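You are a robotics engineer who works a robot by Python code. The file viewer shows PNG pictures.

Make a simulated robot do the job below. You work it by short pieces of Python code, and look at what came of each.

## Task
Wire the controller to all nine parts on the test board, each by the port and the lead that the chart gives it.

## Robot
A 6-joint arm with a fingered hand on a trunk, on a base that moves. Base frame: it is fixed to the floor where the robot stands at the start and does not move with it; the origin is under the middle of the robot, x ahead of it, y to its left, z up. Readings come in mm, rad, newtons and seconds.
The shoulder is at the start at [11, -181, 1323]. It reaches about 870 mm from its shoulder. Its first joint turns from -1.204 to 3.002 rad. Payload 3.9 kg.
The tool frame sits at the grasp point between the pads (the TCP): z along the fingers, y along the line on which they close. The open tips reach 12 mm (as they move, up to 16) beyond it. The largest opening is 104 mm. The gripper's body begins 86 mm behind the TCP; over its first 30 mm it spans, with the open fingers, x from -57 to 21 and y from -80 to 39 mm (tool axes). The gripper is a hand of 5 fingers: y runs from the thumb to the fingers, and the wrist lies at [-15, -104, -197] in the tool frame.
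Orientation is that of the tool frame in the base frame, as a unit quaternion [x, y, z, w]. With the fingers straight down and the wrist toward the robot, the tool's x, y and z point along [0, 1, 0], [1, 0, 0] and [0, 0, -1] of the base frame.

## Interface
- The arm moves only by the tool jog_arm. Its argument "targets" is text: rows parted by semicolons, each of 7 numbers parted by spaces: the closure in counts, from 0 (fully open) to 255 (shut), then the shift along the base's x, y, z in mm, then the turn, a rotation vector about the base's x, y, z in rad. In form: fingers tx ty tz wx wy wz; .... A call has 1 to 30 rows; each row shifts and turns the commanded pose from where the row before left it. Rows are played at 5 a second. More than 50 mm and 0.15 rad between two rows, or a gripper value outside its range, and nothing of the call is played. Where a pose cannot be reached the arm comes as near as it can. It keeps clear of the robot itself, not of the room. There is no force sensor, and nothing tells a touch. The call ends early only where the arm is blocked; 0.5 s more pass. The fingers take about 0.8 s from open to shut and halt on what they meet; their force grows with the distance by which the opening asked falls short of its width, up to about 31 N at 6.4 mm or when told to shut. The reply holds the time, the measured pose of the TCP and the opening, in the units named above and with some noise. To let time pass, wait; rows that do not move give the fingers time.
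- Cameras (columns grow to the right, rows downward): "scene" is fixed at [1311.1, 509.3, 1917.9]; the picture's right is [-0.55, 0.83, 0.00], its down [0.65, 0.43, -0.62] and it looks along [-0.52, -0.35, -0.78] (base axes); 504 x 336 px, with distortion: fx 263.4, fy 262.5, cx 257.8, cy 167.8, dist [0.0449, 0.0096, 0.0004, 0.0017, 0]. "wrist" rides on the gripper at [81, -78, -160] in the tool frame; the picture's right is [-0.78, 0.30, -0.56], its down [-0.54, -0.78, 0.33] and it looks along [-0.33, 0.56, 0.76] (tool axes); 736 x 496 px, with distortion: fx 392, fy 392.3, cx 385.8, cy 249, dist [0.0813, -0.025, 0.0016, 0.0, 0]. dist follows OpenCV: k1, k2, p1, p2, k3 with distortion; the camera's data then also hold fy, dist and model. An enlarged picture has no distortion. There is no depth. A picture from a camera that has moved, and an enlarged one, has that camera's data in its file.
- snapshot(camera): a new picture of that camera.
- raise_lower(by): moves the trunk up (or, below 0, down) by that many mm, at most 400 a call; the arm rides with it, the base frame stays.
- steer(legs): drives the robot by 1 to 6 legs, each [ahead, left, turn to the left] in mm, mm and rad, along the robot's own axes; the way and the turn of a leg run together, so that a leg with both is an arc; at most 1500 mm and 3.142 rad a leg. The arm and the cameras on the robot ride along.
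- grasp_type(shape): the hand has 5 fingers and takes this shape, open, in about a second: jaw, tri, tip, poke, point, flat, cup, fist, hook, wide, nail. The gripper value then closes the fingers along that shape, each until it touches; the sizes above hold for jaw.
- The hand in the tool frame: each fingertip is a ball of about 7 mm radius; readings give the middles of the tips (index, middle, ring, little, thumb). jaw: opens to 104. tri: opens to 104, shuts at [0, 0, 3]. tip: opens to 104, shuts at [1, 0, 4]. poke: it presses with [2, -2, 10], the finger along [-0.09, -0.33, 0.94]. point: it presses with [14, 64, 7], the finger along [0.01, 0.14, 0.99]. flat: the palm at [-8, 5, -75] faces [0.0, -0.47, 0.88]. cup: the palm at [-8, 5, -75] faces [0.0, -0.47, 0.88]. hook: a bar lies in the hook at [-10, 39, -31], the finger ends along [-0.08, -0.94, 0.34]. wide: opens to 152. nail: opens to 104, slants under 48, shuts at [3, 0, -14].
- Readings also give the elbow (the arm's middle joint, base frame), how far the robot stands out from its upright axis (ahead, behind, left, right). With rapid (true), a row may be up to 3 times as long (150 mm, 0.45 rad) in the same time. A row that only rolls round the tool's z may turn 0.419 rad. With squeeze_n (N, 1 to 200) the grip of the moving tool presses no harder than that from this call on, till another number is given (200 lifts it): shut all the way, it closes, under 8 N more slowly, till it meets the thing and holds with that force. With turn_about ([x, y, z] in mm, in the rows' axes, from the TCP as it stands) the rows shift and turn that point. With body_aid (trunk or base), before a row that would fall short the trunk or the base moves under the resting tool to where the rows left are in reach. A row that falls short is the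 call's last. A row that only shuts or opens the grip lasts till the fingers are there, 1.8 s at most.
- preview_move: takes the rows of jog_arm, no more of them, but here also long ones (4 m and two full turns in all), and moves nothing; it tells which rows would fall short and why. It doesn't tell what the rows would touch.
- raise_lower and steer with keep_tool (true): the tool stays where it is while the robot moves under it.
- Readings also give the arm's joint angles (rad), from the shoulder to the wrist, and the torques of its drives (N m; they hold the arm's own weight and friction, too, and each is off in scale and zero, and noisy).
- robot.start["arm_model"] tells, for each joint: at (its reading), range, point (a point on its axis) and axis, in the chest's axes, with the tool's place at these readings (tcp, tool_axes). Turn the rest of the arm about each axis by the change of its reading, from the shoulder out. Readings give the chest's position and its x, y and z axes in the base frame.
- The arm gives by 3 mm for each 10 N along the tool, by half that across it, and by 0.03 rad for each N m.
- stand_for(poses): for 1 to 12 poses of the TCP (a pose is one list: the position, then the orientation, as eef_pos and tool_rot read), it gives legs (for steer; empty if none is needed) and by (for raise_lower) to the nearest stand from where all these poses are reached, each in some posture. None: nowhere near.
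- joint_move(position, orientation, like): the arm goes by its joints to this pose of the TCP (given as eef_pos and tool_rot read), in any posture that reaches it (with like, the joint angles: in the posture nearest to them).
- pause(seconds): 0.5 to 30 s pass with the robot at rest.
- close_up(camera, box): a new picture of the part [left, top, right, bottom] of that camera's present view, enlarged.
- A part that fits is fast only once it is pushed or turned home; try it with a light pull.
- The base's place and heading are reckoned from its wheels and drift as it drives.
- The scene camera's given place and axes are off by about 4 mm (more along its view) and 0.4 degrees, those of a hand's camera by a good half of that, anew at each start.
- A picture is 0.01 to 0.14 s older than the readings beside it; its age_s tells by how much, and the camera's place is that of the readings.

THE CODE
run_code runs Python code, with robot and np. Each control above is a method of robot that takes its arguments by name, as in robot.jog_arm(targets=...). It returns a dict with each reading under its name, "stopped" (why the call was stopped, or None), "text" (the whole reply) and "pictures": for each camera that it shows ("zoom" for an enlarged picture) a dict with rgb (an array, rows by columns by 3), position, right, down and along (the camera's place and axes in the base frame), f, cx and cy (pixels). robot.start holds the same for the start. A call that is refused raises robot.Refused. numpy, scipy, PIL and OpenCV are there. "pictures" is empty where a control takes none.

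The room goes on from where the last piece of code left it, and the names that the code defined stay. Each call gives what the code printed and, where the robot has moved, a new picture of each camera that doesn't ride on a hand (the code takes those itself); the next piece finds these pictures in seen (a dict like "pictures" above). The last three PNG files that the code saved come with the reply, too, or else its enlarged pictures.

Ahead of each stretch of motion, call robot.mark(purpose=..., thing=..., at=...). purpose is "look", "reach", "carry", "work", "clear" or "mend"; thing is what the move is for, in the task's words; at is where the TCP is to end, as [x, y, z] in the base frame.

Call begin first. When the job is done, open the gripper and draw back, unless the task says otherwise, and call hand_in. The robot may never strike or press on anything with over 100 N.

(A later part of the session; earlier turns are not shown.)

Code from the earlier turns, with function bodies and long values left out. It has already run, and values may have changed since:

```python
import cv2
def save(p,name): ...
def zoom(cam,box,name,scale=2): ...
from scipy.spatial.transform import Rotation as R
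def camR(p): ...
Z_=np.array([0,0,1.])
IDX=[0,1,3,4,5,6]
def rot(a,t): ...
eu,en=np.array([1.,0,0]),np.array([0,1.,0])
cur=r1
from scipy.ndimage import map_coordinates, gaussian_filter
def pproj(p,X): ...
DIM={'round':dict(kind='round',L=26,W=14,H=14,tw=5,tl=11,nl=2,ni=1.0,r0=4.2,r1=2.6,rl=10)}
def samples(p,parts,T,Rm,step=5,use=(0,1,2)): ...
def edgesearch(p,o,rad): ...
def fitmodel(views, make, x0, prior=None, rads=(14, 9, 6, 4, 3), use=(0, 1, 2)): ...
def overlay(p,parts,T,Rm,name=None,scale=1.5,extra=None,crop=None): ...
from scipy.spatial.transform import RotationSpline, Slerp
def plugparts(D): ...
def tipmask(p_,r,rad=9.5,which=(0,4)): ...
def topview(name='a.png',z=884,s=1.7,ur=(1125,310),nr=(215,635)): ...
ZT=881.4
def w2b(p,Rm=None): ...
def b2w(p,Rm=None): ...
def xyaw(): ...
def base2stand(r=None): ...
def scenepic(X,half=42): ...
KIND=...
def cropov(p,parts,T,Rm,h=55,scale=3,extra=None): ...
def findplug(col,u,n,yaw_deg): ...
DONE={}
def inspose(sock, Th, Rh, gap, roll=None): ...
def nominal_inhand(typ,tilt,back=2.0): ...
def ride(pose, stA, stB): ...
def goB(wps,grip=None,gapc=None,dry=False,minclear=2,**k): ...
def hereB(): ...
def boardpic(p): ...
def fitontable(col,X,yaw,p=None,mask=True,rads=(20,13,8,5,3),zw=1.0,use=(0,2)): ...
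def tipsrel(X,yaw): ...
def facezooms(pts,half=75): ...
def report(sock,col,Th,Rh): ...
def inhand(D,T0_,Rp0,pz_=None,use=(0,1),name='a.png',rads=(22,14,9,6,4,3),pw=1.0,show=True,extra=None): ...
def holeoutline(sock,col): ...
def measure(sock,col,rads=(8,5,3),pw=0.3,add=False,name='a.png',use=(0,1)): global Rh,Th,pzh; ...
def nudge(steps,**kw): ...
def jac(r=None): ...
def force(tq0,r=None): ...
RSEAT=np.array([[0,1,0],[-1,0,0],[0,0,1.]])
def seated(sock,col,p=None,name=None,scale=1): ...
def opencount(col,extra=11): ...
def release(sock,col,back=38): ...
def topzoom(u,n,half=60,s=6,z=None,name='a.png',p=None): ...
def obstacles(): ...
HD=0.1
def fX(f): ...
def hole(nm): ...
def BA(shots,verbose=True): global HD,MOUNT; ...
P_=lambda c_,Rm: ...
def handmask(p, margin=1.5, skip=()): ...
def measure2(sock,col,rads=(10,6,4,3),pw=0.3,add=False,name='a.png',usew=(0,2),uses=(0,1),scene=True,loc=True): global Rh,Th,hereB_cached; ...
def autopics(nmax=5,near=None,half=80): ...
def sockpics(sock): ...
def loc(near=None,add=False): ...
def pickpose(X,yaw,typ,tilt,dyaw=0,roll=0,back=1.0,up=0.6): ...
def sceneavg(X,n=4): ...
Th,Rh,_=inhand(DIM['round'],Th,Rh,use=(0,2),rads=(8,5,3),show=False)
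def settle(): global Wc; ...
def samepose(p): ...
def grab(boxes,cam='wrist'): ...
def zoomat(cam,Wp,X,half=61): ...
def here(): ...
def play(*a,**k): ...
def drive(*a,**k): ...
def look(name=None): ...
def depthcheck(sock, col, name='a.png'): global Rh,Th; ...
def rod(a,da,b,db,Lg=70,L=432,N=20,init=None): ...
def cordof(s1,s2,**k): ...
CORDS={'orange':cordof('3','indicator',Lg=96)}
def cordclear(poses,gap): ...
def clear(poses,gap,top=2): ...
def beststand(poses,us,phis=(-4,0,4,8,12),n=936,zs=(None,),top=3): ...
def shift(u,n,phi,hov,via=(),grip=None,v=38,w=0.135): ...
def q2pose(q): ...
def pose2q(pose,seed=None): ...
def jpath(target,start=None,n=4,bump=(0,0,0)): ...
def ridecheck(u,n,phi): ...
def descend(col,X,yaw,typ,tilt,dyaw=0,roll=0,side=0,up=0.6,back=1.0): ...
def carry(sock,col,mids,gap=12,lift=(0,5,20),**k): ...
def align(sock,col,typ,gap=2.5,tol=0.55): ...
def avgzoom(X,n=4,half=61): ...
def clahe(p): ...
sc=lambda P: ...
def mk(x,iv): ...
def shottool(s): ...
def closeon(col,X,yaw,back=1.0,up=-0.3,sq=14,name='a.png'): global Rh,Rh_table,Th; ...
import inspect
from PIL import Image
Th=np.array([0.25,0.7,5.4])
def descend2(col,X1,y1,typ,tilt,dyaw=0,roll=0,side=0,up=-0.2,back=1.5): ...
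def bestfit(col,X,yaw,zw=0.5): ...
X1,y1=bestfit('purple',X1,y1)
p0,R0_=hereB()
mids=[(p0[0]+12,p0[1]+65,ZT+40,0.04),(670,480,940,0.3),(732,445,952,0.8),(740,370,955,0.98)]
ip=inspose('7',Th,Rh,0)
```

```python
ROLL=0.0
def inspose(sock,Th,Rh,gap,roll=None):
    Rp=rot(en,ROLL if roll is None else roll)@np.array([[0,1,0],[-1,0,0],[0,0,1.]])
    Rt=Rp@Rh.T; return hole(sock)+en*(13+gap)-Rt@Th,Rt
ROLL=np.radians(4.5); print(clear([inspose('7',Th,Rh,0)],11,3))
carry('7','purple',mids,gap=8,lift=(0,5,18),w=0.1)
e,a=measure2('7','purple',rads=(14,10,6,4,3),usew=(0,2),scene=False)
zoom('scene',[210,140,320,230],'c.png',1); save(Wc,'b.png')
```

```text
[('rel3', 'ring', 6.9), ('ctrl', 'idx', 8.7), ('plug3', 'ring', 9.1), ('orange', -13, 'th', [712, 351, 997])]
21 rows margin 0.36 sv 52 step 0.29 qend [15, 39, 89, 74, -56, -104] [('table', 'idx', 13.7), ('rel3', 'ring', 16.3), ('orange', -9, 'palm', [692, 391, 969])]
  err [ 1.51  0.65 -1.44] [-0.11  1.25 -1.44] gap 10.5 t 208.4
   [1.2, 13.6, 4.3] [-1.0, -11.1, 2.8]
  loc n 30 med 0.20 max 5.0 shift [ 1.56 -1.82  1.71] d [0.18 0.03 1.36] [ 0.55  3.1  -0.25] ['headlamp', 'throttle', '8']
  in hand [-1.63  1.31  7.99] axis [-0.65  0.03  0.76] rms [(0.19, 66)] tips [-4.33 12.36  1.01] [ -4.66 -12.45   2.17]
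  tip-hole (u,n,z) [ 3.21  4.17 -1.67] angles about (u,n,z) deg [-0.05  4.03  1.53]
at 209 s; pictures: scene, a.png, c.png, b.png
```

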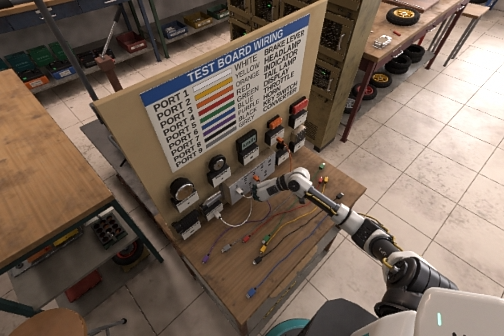

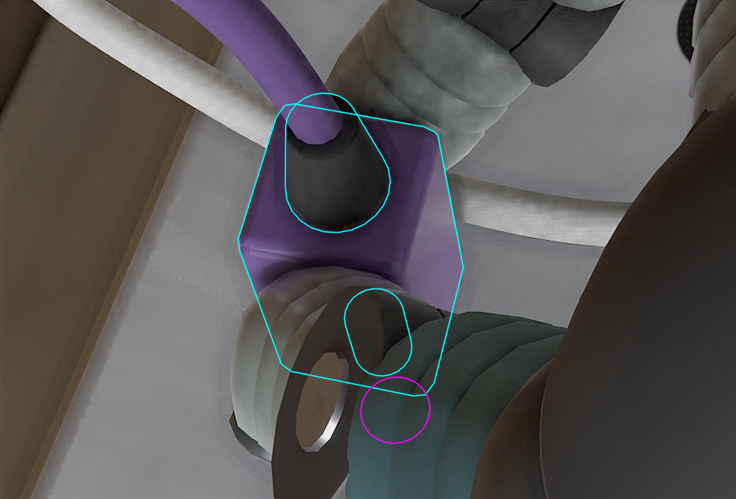

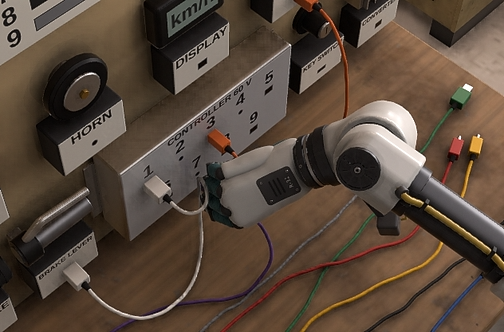

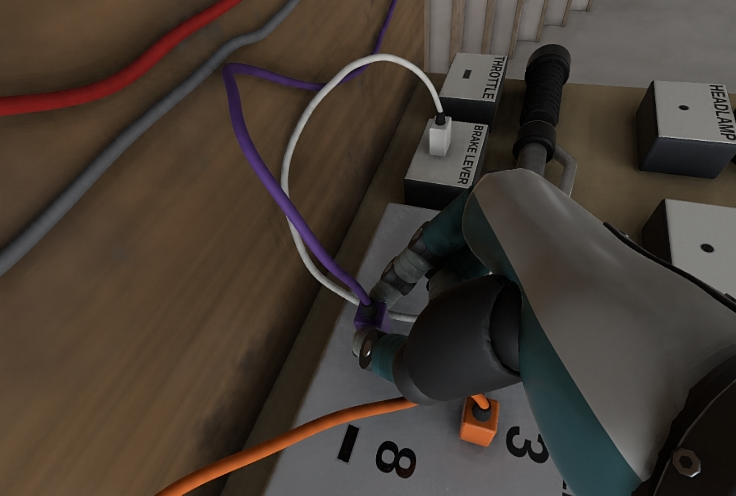

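```python
pt,Rt=hereB(); parts=plugparts(DIM['round']); ps=sceneavg(hole('7')+en*5); ho=[np.array([w2b(q) for q in holeoutline('7','purple')])+en*HD]
Image.fromarray(cropov(ps,parts,pt+Rt@Th,Rt@Rh,h=110,scale=4,extra=ho)).save('a.png')
pw=boardpic(avgzoom(pt+Rt@Th,2,half=110)); overlay(pw,parts,pt+Rt@Th,Rt@Rh,name='b.png',scale=1.3,extra=ho)
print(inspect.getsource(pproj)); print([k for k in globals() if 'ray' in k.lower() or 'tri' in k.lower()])
```

```text
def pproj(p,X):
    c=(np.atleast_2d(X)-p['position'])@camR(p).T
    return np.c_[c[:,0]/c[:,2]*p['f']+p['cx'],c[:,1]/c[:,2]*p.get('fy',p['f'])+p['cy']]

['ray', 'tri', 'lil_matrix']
at 209 s; pictures: a.png, b.png
```

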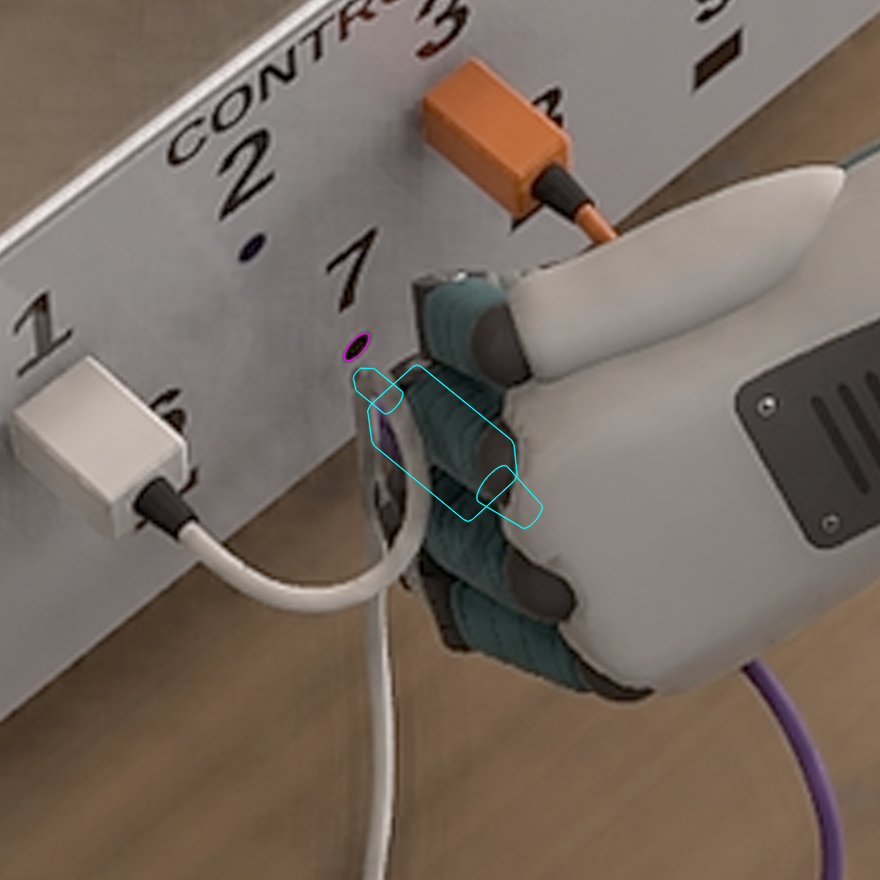

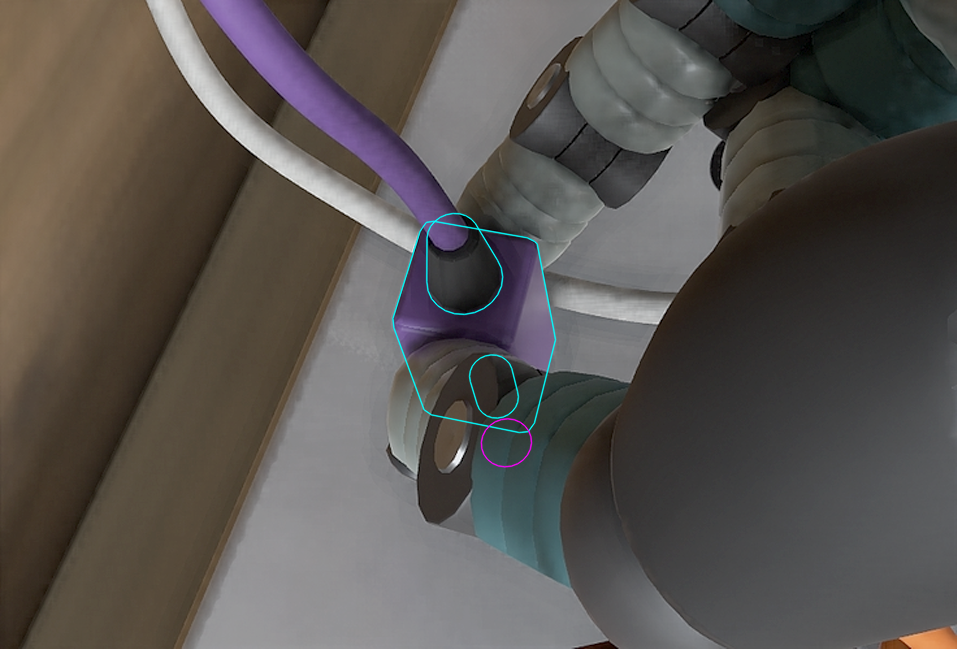

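```python
def pray(p,xy):
    d=camR(p).T@np.array([(xy[0]-p['cx'])/p['f'],(xy[1]-p['cy'])/p.get('fy',p['f']),1]); return d/np.linalg.norm(d)
def curve3(pa,A,pb,B):
    B=np.array(B,float); Bd=np.vstack([np.linspace(B[i],B[i+1],20) for i in range(len(B)-1)]); out=[]
    for a in A:
        da=pray(pa,a); c=[]
        for b in Bd:
            db=pray(pb,b); s=np.linalg.lstsq(np.c_[da,-db],pb['position']-pa['position'],rcond=None)[0]; X=pa['position']+da*s[0]; c.append((np.linalg.norm(X-pb['position']-db*s[1]),X))
        d=np.array([x[0] for x in c]); ii=[i for i in range(1,len(d)-1) if d[i]<=d[i-1] and d[i]<d[i+1] and d[i]<1.5]; out.append([c[i][1] for i in ii])
    return out
c0=(pproj(ps,pt+Rt@Th)[0]*4).astype(int)-440
B=(np.array([(330,600),(400,565),(422,500),(412,430),(385,392),(366,388),(364,440),(372,520),(378,620),(382,750),(375,870)])+c0)/4
A=np.array([(660,308),(560,290),(490,265),(415,232),(330,190),(230,120)])/1.3
for o in curve3(pw,A,ps,B): print([(x-hole('7')).round(1) for x in o])
print('index tip',pt+Rt@np.array(cur['fingertips'][0])-hole('7'),'plug',pt+Rt@Th-hole('7'))
Image.new('RGB',(8,8)).save('t.png')
```

```text
[array([11.8, 24.1, 17.6]), array([14.4, 18.9, 16.8])]
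[array([ 9.8, 26.6,  6.1]), array([14. , 17.8,  4.2]), array([13.9, 18. ,  4.2])]
[array([10. , 28. , -2.5]), array([14.5, 18.7, -5. ])]
[array([ 11.3,  29.1, -12.3]), array([ 15.6,  20.5, -15.1])]
[array([ 14.5,  28.2, -24.8]), array([ 17.2,  22.9, -26.9])]
[array([ 21. ,  27.7, -41.3])]
index tip [14.91 30.82 -1.53] plug [ 2.63 26.16 -1.67]
at 209 s; pictures: t.png
```

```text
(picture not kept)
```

```python
robot.mark(purpose='work',thing='purple lead into port 7',at=b2w(inspose('7',Th,Rh,0)[0]).tolist())
nudge([(-2.2,-1.2,1.1),(-0.9,-1.5,0.5)])
e,a=measure2('7','purple',rads=(6,4,3),usew=(0,2),scene=False)
pt,Rt=hereB(); ps=sceneavg(hole('7')+en*5); Image.fromarray(cropov(ps,parts,pt+Rt@Th,Rt@Rh,h=45,scale=8,extra=ho)).save('b.png')
```

```text
loc n 29 med 0.15 max 27.4 shift [ 0.17  0.1  -1.02] d [0.31 0.12 0.34] [-0.28  0.8   0.35] ['headlamp', 'throttle']
  in hand [-1.79  1.19  7.83] axis [-0.69  0.    0.73] rms [(0.22, 65)] tips [-4.58 12.39  0.92] [ -4.72 -13.38   1.49]
  tip-hole (u,n,z) [0.2  0.38 0.08] angles about (u,n,z) deg [-2.67  3.71  0.16]
at 210 s; pictures: scene, a.png, b.png
```

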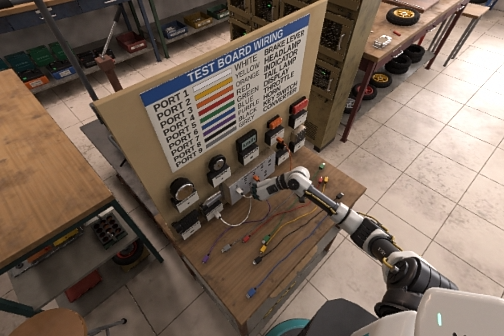

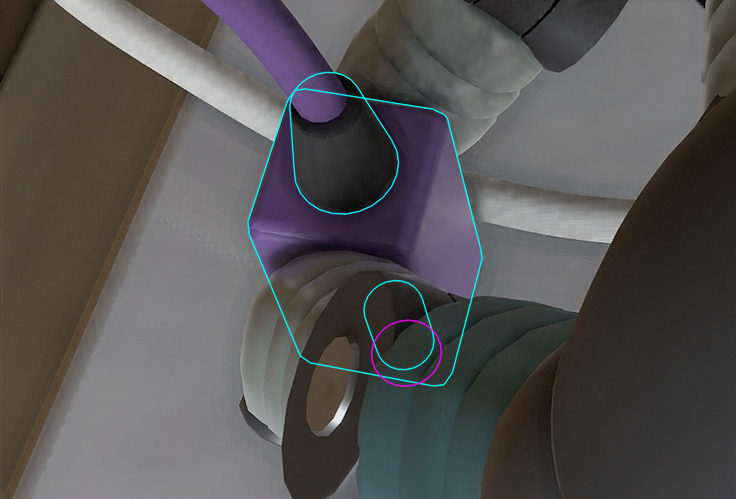

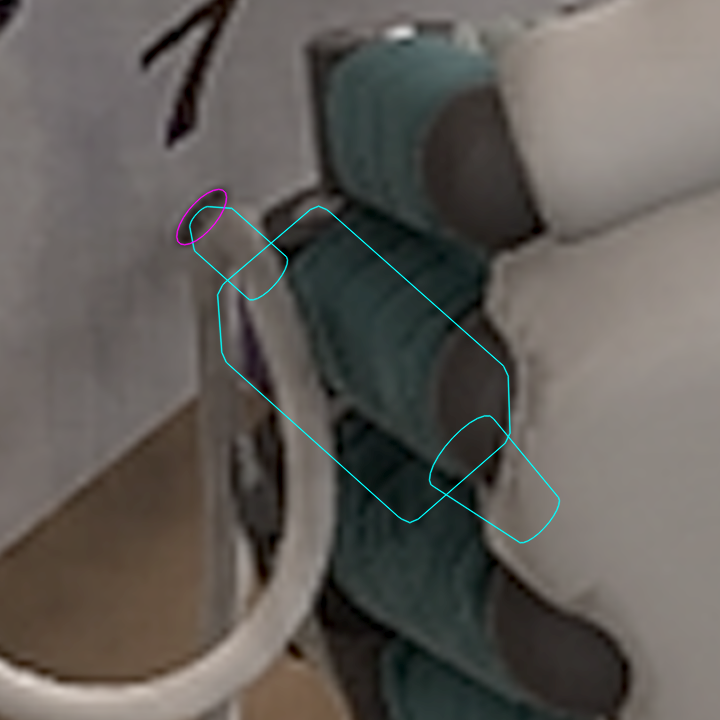

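```python
pw=boardpic(avgzoom(pt+Rt@Th,4,half=45)); q=dict(pw); q['rgb']=clahe(pw)
im=overlay(q,parts,pt+Rt@Th,Rt@Rh,scale=1,extra=ho); Image.fromarray(np.hstack([q['rgb'],im])).save('a.png')
```

```text
at 210 s; pictures: a.png
```

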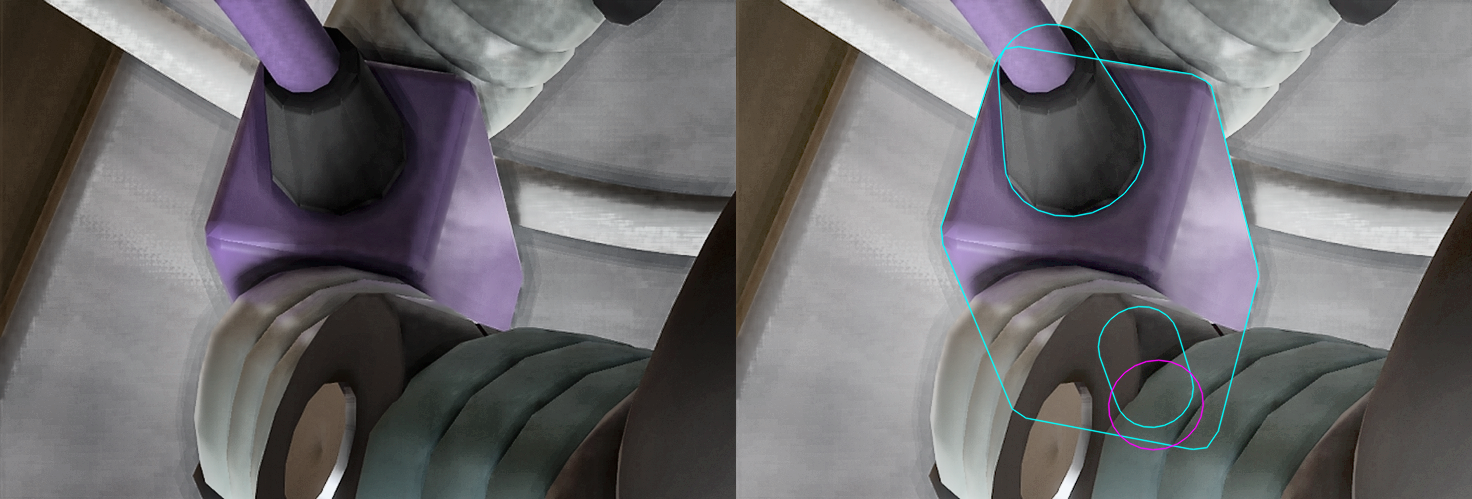

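```python
tq0=np.array(cur['joint torques'])
nudge([(-0.2,-2,-0.05),(-0.1,-3,0.1),(-0.1,-3,0.2)])
print(force(tq0)); e,a=measure2('7','purple',rads=(10,6,4,3),usew=(0,2),scene=False,name='b.png'); g,l=depthcheck('7','purple')
```

```text
(array([ 0.39, -6.02, -1.43]), array([ 0.5 ,  0.13, -0.16,  0.02, -0.02,  0.02]))
  loc n 27 med 0.16 max 3.4 shift [-1.41  0.01 -0.03] d [-1.02  0.11  0.31] [ 0.57  1.25 -0.48] ['headlamp', 'throttle']
  in hand [-0.29  1.15  7.  ] axis [-0.69 -0.01  0.73] rms [(0.26, 62)] tips [-3.41 11.22  0.78] [ -4.01 -12.39   1.71]
  tip-hole (u,n,z) [ 0.19 -3.29  0.11] angles about (u,n,z) deg [-2.65  0.93 -0.24]
  loc n 27 med 0.15 max 3.1 shift [-0.02 -0.05  0.04] d [-0.96  0.06  0.36] [ 0.53  1.39 -0.35] ['headlamp', 'throttle']
  gap to face 6.07 off [0.06 0.09] lean deg [-2.47  0.94 -0.12] rms 0.26 tips [-2.98 11.42  0.62] [ -3.64 -12.19   1.56]
at 212 s; pictures: scene, b.png, a.png
```

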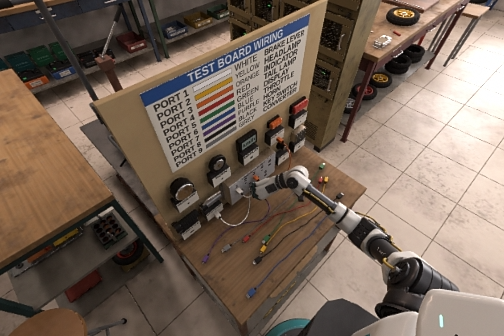

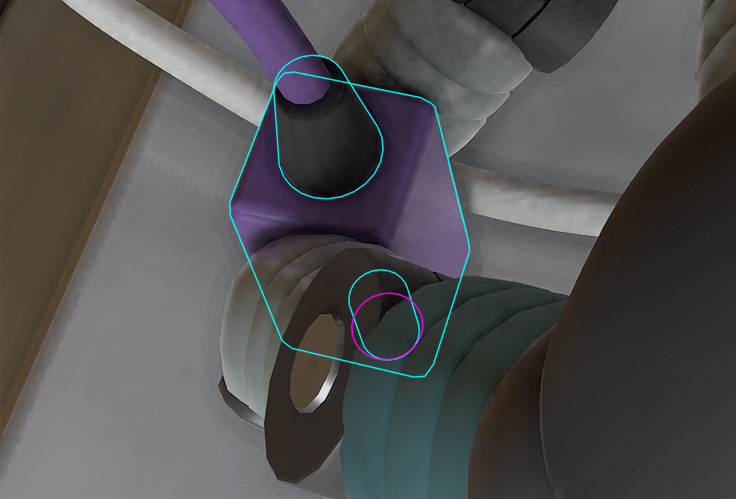

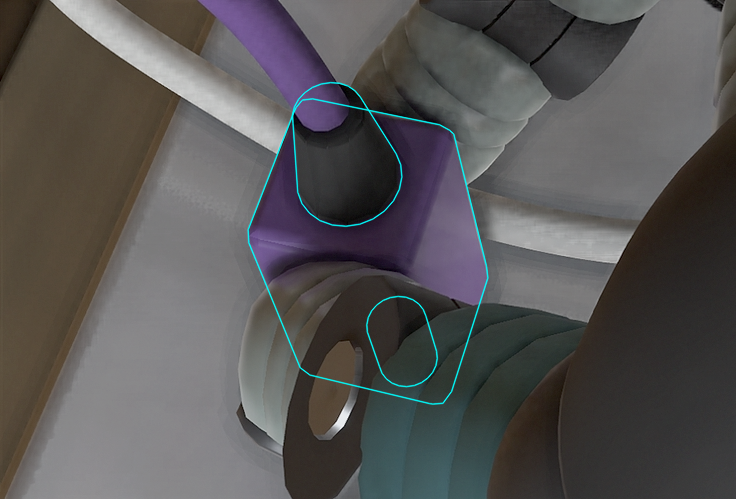

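```python
nudge([(-0.15,-3.5,0.5),(-0.15,-4,0.1),(-0.1,-3.5,0)])
print(force(tq0)); g,l=depthcheck('7','purple')
```

```text
(array([ -0.53, -14.55,  -2.39]), array([ 1.08, -0.32, -0.15, -0.02, -0.06,  0.02]))
  loc n 27 med 0.14 max 5.9 shift [ 1.51 -0.18 -0.74] d [ 0.49 -0.12 -0.39] [ 1.11  1.76 -1.98] ['headlamp', 'horn', 'throttle']
  gap to face 0.51 off [0.09 0.21] lean deg [-1.74 -0.68  0.18] rms 0.33 tips [-2.08 10.58  0.9 ] [ -3.3  -13.19   2.54]
at 213 s; pictures: scene, a.png
```

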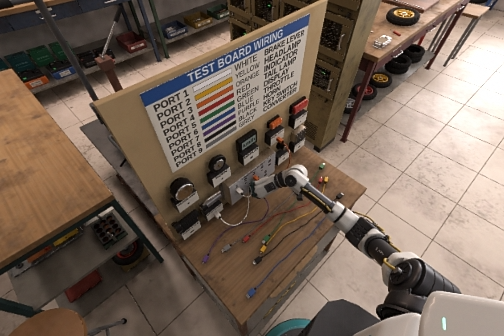

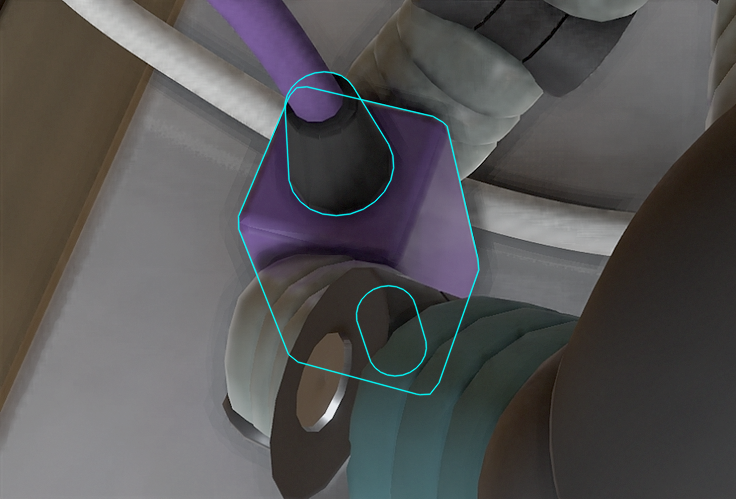

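```python
nudge([(0,-2,0.3)])
print(force(tq0)); g,l=depthcheck('7','purple')
if g<0.45:
    nudge([(0,8.5,0)])
    p0,R0_=release('7','purple')
    goB([(p0+[1,18,10],R0_),(p0+[6,70,32],R0_)],minclear=-8)
    loc(hole('7')); im=seated('7','purple',name='a.png'); seated('7','purple',p=scenepic(hole('7')+en*13),name='c.png'); topview('b.png')
```

```text
(array([  0.06, -16.48,  -2.67]), array([ 1.08, -0.32, -0.16, -0.03, -0.06,  0.03]))
  loc n 25 med 0.11 max 6.3 shift [-0.92  0.1   1.5 ] d [-0.4  -0.02  1.12] [-1.75  1.48  0.36] ['headlamp', 'throttle']
  gap to face 0.83 off [0.09 0.16] lean deg [-1.44 -0.74  0.15] rms 0.32 tips [-0.67 10.88  0.74] [ -1.89 -12.89   2.4 ]
at 213 s; pictures: scene, a.png
```

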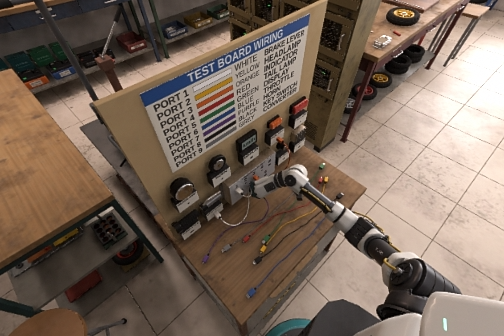

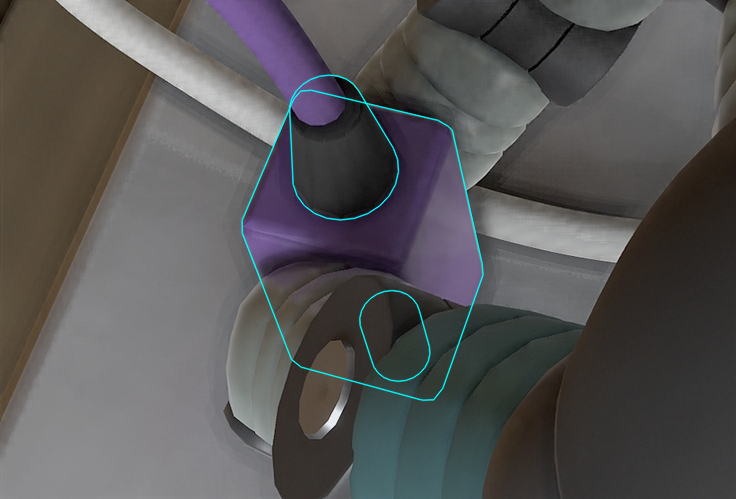

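```python
nudge([(0,8.5,0)])
p0,R0_=release('7','purple')
goB([(p0+[1,18,10],R0_),(p0+[6,70,32],R0_)],minclear=-8)
loc(hole('7')); im=seated('7','purple',name='a.png'); ps=sceneavg(hole('7')+en*13); seated('7','purple',p=ps); seated('1','white',p=ps); seated('3','orange',p=ps)
Image.fromarray(cv2.resize(ps['rgb'][60:260,130:380],None,fx=4,fy=4,interpolation=cv2.INTER_CUBIC)).save('c.png'); topview('b.png')
```

```text
4 rows margin 0.65 sv 58 step 0.14 qend [1, 50, 107, 76, -47, -91] [('plug7', 'idx', 2.7), ('rel7', 'idx', 5.7), ('orange', -5, 'th', [712, 351, 997])]
  err [ 0.21  1.26 -0.53] [ 3.77 -3.26  2.24] gap 26.3 t 216.6
  loc n 33 med 0.38 max 1.6 shift [ 0.74 -0.63 -0.86] d [ 0.4  -0.6   0.21] [0.35 1.08 1.78] ['headlamp', 'throttle', '8']
  seated? 7 purple offset [-0.31  0.48 -0.02] deg [-0.52 -0.3   0.54] rms 0.13 n 87
  seated? 7 purple offset [ 0.   -3.23  0.01] deg [-0.02  0.64 -0.02] rms 0.34 n 14
  seated? 1 white offset [-0.19  0.33  0.04] deg [-0.04 -0.89 -0.11] rms 0.17 n 14
  seated? 3 orange offset [-0.57  0.24  0.13] deg [0.25 1.31 0.5 ] rms 0.46 n 14
at 218 s; pictures: scene, a.png, c.png, b.png
```

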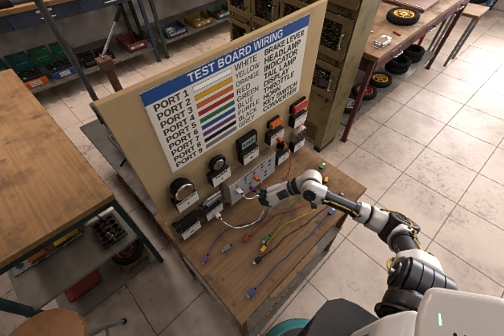

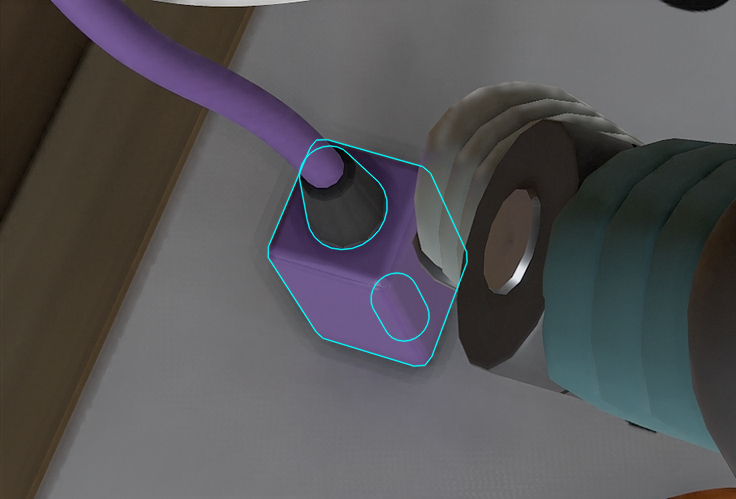

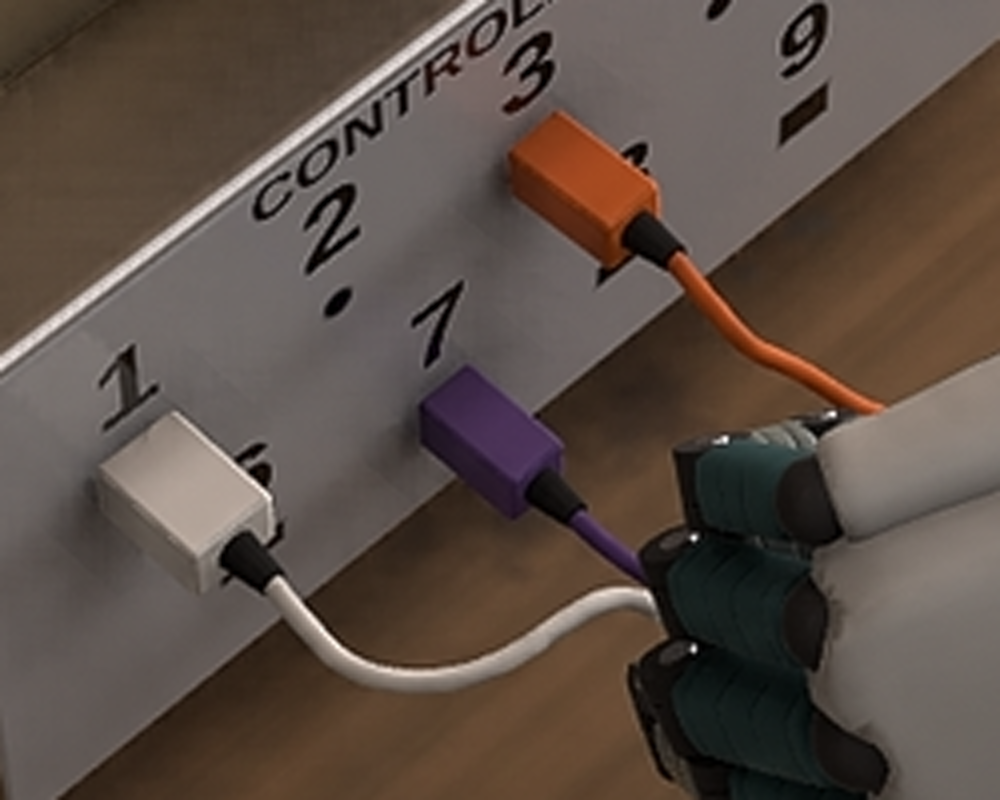

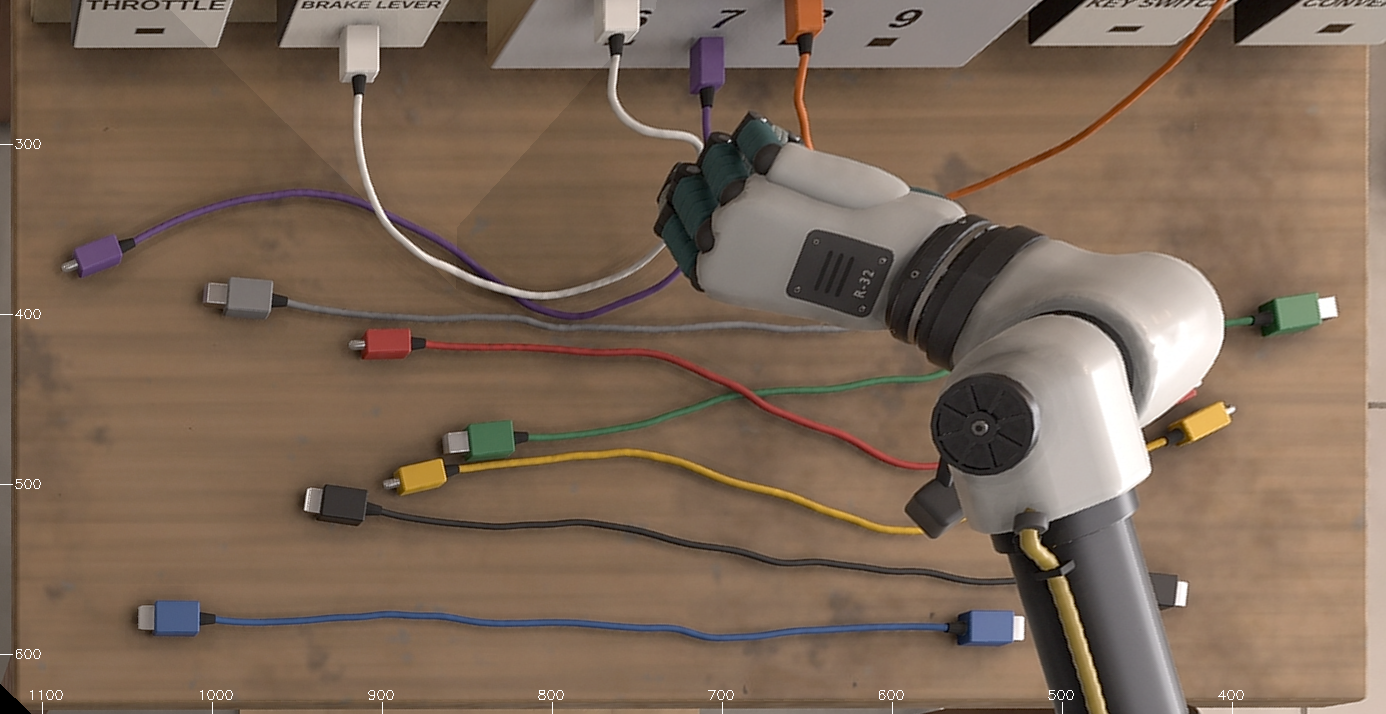

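```python
def seatscene(sock,col,ps=None):
    D=DIM[KIND[col]]; parts=plugparts(D); h=hole(sock)+en*13; ps=ps or sceneavg(h,3); gs=np.arange(-3,6.01,0.1); sc=[]
    if '_g' not in ps: ps['_g']=gaussian_filter(np.sqrt(ps['rgb'].astype(float)+4)*16,(0.8,0.8,0))
    for g in gs:
        o=samples(ps,parts,h+en*g,RSEAT,step=1,use=(0,2)); V=[np.stack([map_coordinates(ps['_g'][...,c],(o[:,4:6]+s*o[:,6:8])[:,::-1].T,order=1) for c in range(3)],-1) for s in(-1,1)]
        dV=V[1]-V[0]; sc.append(np.sqrt(dV.mean(1)**2+((dV-dV.mean(1,keepdims=True))**2).sum(1)*2).mean())
    g=gs[np.argmax(sc)]; print('  scene seat',sock,col,'gap %.1f score %.0f'%(g,max(sc))); return cropov(ps,parts,h+en*g,RSEAT,h=30,scale=5)
ims=[seatscene(s,c) for s,c in DONE.items()]; Image.fromarray(np.hstack(ims)).save('c.png')
look(); save(Wc,'b.png')
XP,yP,im=findplug('purple',1068,366,20); Image.fromarray(im).save('a.png')
```

```text
scene seat 3 orange gap 1.0 score 36
  scene seat indicator orange gap 0.3 score 46
  scene seat brake white gap 0.4 score 46
  scene seat 1 white gap 0.5 score 33
  scene seat 7 purple gap 0.2 score 31
purple [1066.92  365.74] yaw 20.6 rms 0.22
at 218 s; pictures: c.png, b.png, a.png
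```

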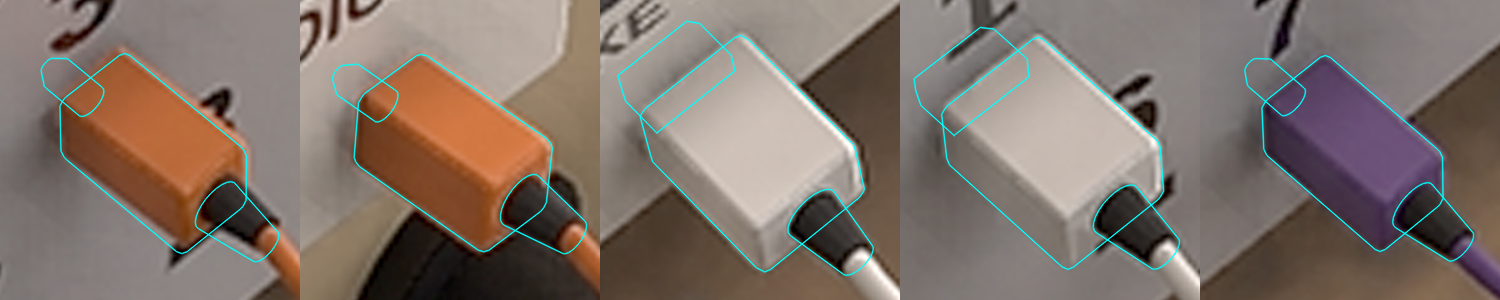

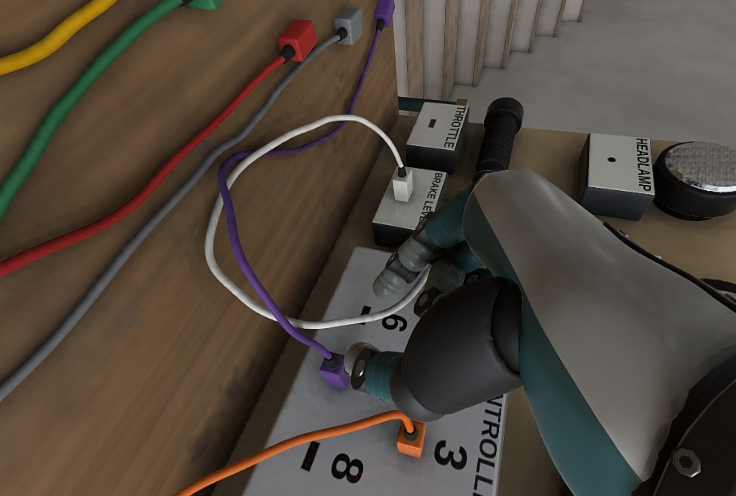

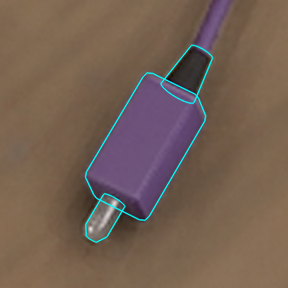

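```python
ROLL=0.0
pk=pickpose(XP,yP,'A',40,0); Thn,Rhn=nominal_inhand('A',40,1.5); ip=inspose('horn',Thn,Rhn,0); sl=Slerp([0,1],R.from_matrix([pk[1],ip[1]]))
print(clear([pk,(pk[0]+[0,0,24],pk[1])],25,3),clear([ip],11,3))
path=[(pk[0]+[0,0,24],pk[1]),pk,(np.array([1030,450,950.]),sl(0.25).as_matrix()),(np.array([940,450,1040.]),sl(0.7).as_matrix()),(np.array([870,360,1120.]),sl(0.97).as_matrix()),ip]
for u in range(1050,1351,50): print(beststand(path,[u],phis=(-8,-4,0,4,8,12),n=942,top=2))
XG,yG,im=findplug('grey',979,390,0)
pkg=pickpose(XG,yG,'A',40,0); ipg=inspose('9',Thn,Rhn,0); slg=Slerp([0,1],R.from_matrix([pkg[1],ipg[1]]))
pathg=[(pkg[0]+[0,0,24],pkg[1]),pkg,(np.array([900,470,940.]),slg(0.3).as_matrix()),(np.array([700,470,940.]),slg(0.9).as_matrix()),ipg]
print('grey',clear([ipg],16,3))
for u in range(950,1301,50): print(beststand(pathg,[u],phis=(-8,-4,0,4,8,12),n=942,top=2))
Image.new('RGB',(8,8)).save('t.png')
```

```text
[('table', 'idx', 11.4), ('relbrake', 'palm', 32.3), ('plugbrake', 'palm', 32.9)] [('horn', 'idx', 6.5), ('horn^', 'idx', 22.3), ('board', 'idx', 48.7)]
[(1050, 12, 1323, -0.37, 73), (1050, 8, 1323, -0.46, 73)]
[(1100, 12, 1323, -0.12, 72), (1100, 8, 1323, -0.21, 74)]
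[(1150, 12, 1323, 0.17, 62), (1150, 8, 1323, 0.06, 69)]
[(1200, 4, 1323, 0.23, 67), (1200, 8, 1323, 0.25, 57)]
[(1250, 4, 1323, 0.31, 57), (1250, 0, 1323, 0.36, 53)]
[(1300, 4, 1323, 0.35, 40), (1300, 0, 1323, 0.39, 36)]
[(1350, -8, 1323, -1.0, 12), (1350, -4, 1323, -1.0, 14)]
grey [978.81 390.74] yaw -5.0 rms 0.10
grey [('ctrl', 'idx', 6.6), ('rel3', 'th', 26.2), ('plug3', 'th', 27.5)]
[(950, 12, 1323, -0.33, 79), (950, 8, 1323, -0.4, 77)]
[(1000, 12, 1323, -0.11, 82), (1000, 8, 1323, -0.18, 82)]
[(1050, 12, 1323, 0.16, 76), (1050, 8, 1323, 0.05, 82)]
[(1100, 8, 1323, 0.29, 75), (1100, 4, 1323, 0.2, 82)]
[(1150, 4, 1323, 0.4, 77), (1150, 0, 1323, 0.33, 71)]
[(1200, 4, 1323, 0.5, 64), (1200, 0, 1323, 0.49, 57)]
[(1250, 4, 1323, 0.48, 39), (1250, 0, 1323, 0.21, 12)]
[(1300, -8, 1323, -1.0, 38), (1300, -4, 1323, -1.0, 15)]
at 218 s; pictures: t.png
```

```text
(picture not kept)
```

```python
stA=np.array(base2stand()); stB=np.array((1205,942,np.radians(5),stA[3]))
A0=(pk[0]+[-15,60,100],pk[1]); pre=ride(A0,stA,stB); print(pre[0],np.degrees(pose2q(pre)[0][IDX]),np.degrees(cur['joint angles'])[IDX])
h=hereB(); print(h[0],np.degrees((R.from_matrix(pre[1])*R.from_matrix(h[1]).inv()).magnitude()))
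wps=jpath(pre,n=6,bump=(0,55,40)); print([w[0].round() for w in wps])
CORDS['purple1']=np.array([(740,310,952),(742,350,945),(760,395,915),(800,400,890.)])
goB(wps,dry=True,grip=opencount('purple'))
Image.new('RGB',(8,8)).save('t.png')
```

```text
[909.75 403.26 990.8 ] [ 19.76  24.74  98.58  65.53 -81.29   9.08] [  0.4   50.42 107.77  75.11 -47.33 -90.13]
[745.17 362.54 987.15] 105.52346775474034
[array([ 773.,  397., 1008.]), array([ 800.,  424., 1023.]), array([ 827.,  438., 1029.]), array([ 855.,  437., 1024.]), array([ 882.,  424., 1010.]), array([910., 403., 991.])]
18 rows margin 0.40 sv 51 step 0.16 qend [20, 25, 99, 66, -81, 9] [('rel1', 'lit', 29.9), ('plug1', 'lit', 33.7)]
every row is in reach
at 218 s; pictures: scene, t.png
```

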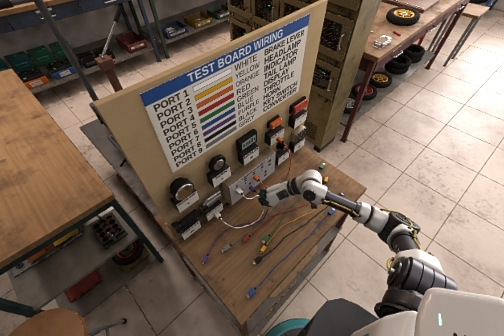

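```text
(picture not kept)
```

```python
robot.mark(purpose='reach',thing='purple lead, other plug',at=b2w(pk[0]).tolist())
goB(wps,grip=opencount('purple'))
ridecheck(1205,942,5)
drive(1205,942,5)
loc(hole('throttle')); print(hereB()[0]); save(Wc,'b.png')
X1,y1,im=fitontable('purple',XP,yP,rads=(30,22,14,9,6,4,3),zw=3); Image.fromarray(im).save('a.png')
```

```text
18 rows margin 0.40 sv 51 step 0.16 qend [20, 25, 99, 66, -81, 9] [('rel1', 'lit', 29.9), ('plug1', 'lit', 33.7)]
  err [ 0.13 -1.56  0.27] [ 2.79 -5.93  4.55] gap 26.3 t 221.7
ride to [1048.37  421.75  991.07] [('rel1', 'lit', 28.5), ('plug1', 'lit', 32.0)]
stand [1196.62  943.05    0.1  1323.7 ] hand [1048.46  421.67  990.97]
  loc n 11 med 0.37 max 7.1 shift [ 1.22  1.86 -0.82] d [0.  0.  0.5] [-0.91 -0.12  0.01] []
[1049.58  422.44  989.  ]
  plug [1066.58  365.8   888.48] yaw 20.6 rms 0.16 n 140
at 224 s; pictures: scene, b.png, a.png
```

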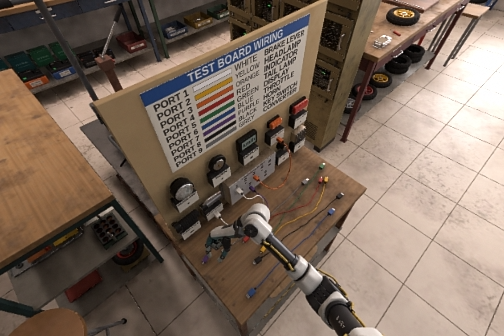

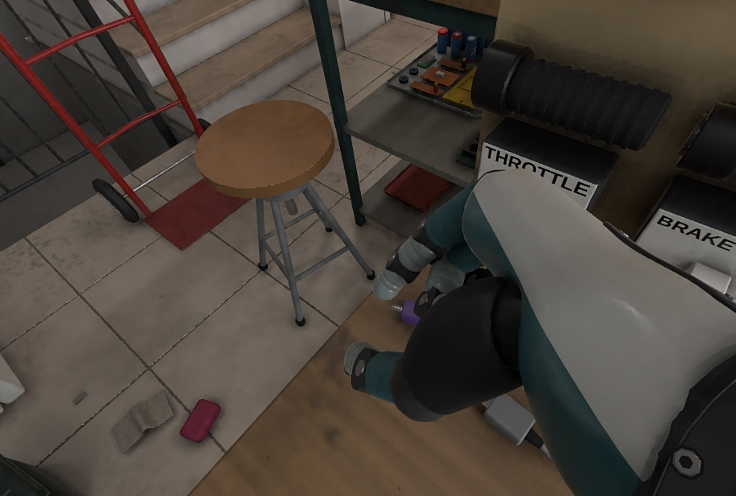

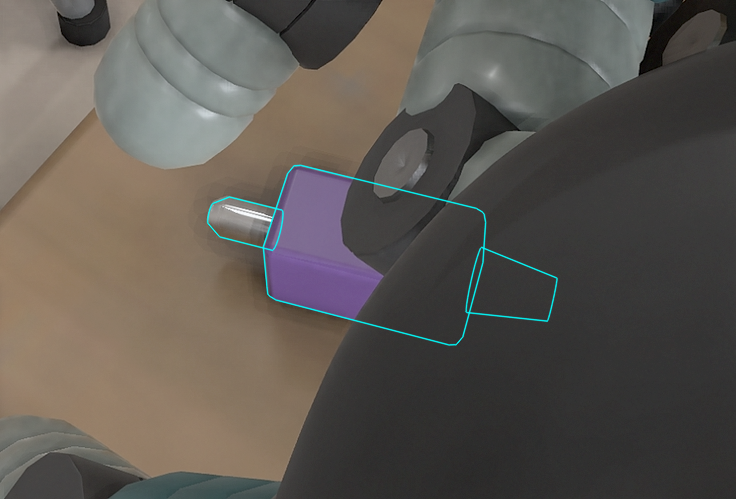

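```python
pk=pickpose(XP,yP,'A',40,0,back=1.5,up=0)
goB([(pk[0]+[-3,12,48],pk[1]),(pk[0]+[0,0,17],pk[1])],v=30)
loc(hole('throttle')); X1,y1=bestfit('purple',XP,yP,zw=2)
assert np.linalg.norm(X1-XP)<5
X1,y1=descend2('purple',X1,y1,'A',40,up=0.2)
```

```text
6 rows margin 0.52 sv 70 step 0.11 qend [31, 16, 69, 60, -75, -9] [('table', 'idx', 27.8), ('plugbrake', 'palm', 33.9)]
  err [0.84 0.95 2.05] [ 0.72 -6.74  3.98] gap 26.3 t 225.4
  loc n 9 med 0.39 max 1.4 shift [-1.26 -1.43 -1.1 ] d [-0.5  -0.6  -0.61] [ 0.22  1.83 -1.1 ] ['throttle']
  plug [1066.92  365.61  887.95] yaw 20.2 rms 0.26
  tips in plug frame [ -2.62 -21.38  17.43] [-3.66 18.61 17.27]
2 rows margin 0.51 sv 69 step 0.03 qend [31, 15, 67, 60, -73, -11] [('table', 'idx', 10.6), ('relbrake', 'palm', 31.7)]
  err [-0.56 -1.34  0.27] [-3.48 -1.84  1.03] gap 26.4 t 226.1
  plug [1067.12  365.42  887.4 ] yaw 20.5 rms 0.44 n 180
  tips in plug frame [ -3.14 -22.21   0.36] [-2.67 19.2   1.74]
at 226 s; pictures: scene, b.png
```

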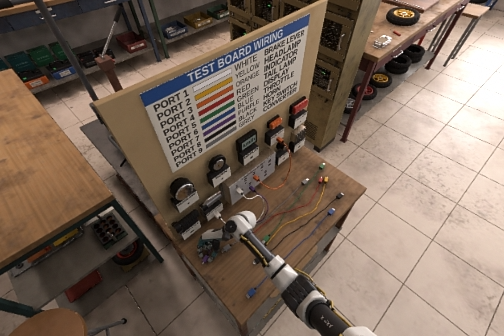

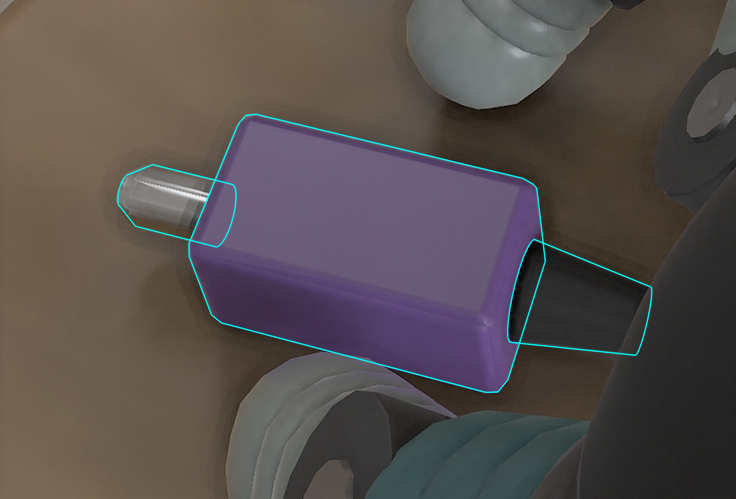

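```python
closeon('purple',X1,y1,back=2.0,up=0.1)
p0,R0_=hereB()
mids=[(1050,425,935,0.12),(995,470,985,0.4),(915,440,1070,0.8),(870,350,1122,0.98)]
carry('horn','purple',mids,gap=7,lift=(0,8,20),dry=True)
```

```text
plug [1066.48  364.9   888.41] yaw 20.5 rms 0.42 n 181
  tips in plug frame [ -2.75 -21.29   0.11] [-2.01 19.11  0.95]
   [0.1, 13.3, 4.9] [0.7, -13.0, 3.5] 4.3
  in hand [2.03 0.42 6.06] axis [0.76 0.01 0.65] rms 0.35 n 155 tips [ -2.1  -12.91   0.05] [-2.81 13.42  0.64]
   up vector [ 0.02 -0.02  1.  ]
20 rows margin 0.27 sv 62 step 0.24 qend [39, 7, 85, -35, -86, 96] [('table', 'idx', 17.5), ('horn', 'idx', 23.1)]
every row is in reach
at 228 s; pictures: scene, a.png
```

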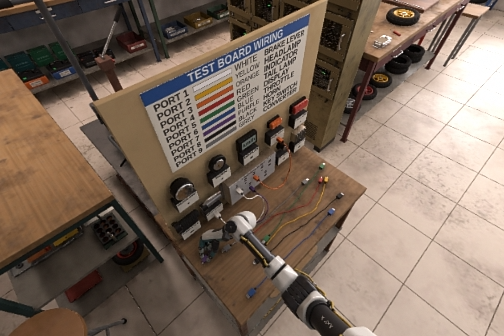

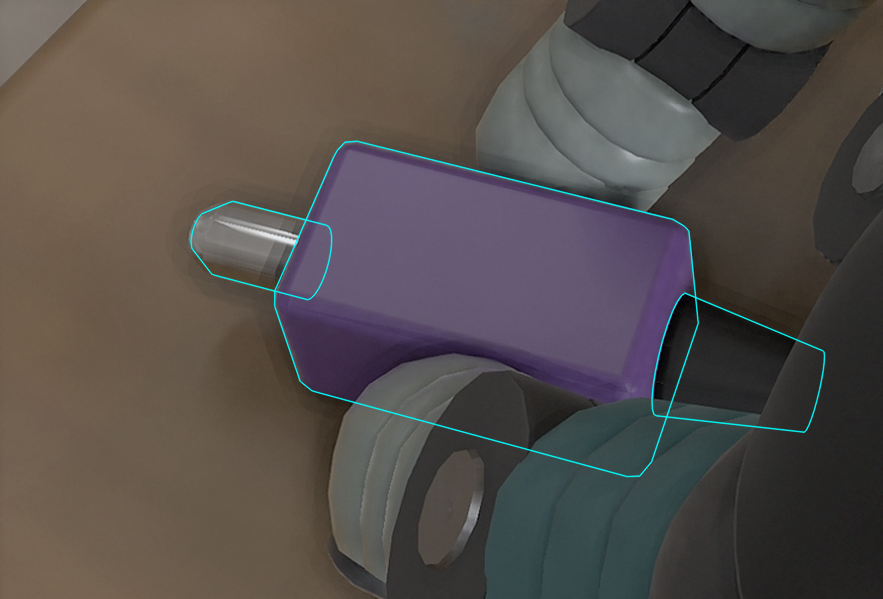

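```python
carry('horn','purple',mids,gap=7,lift=(0,8,20),w=0.115)
e,a=measure2('horn','purple',rads=(14,10,6,4,3),usew=(0,1,2),scene=False)
zoom('scene',[180,130,320,270],'c.png',1)
```

```text
21 rows margin 0.27 sv 63 step 0.24 qend [39, 7, 85, -35, -86, 96] [('table', 'idx', 17.5), ('horn', 'idx', 23.1)]
  err [-2.07  0.32 -4.59] [ 4.62 -4.26  1.99] gap 7.8 t 232.3
   [0.8, 10.4, 3.9] [2.9, -13.0, 2.3]
  loc n 35 med 0.18 max 2.2 shift [1.11 2.14 1.59] d [-0.31  0.44  0.91] [-1.01  0.24  0.17] ['horn', 'display']
  in hand [2.9  0.24 5.91] axis [0.83 0.02 0.55] rms [(0.57, 152)] tips [ -2.61 -10.19   0.93] [-2.32 13.31  2.45]
  tip-hole (u,n,z) [-0.52  8.28  0.31] angles about (u,n,z) deg [-6.84 -1.   -0.38]
at 233 s; pictures: scene, a.png, c.png
```

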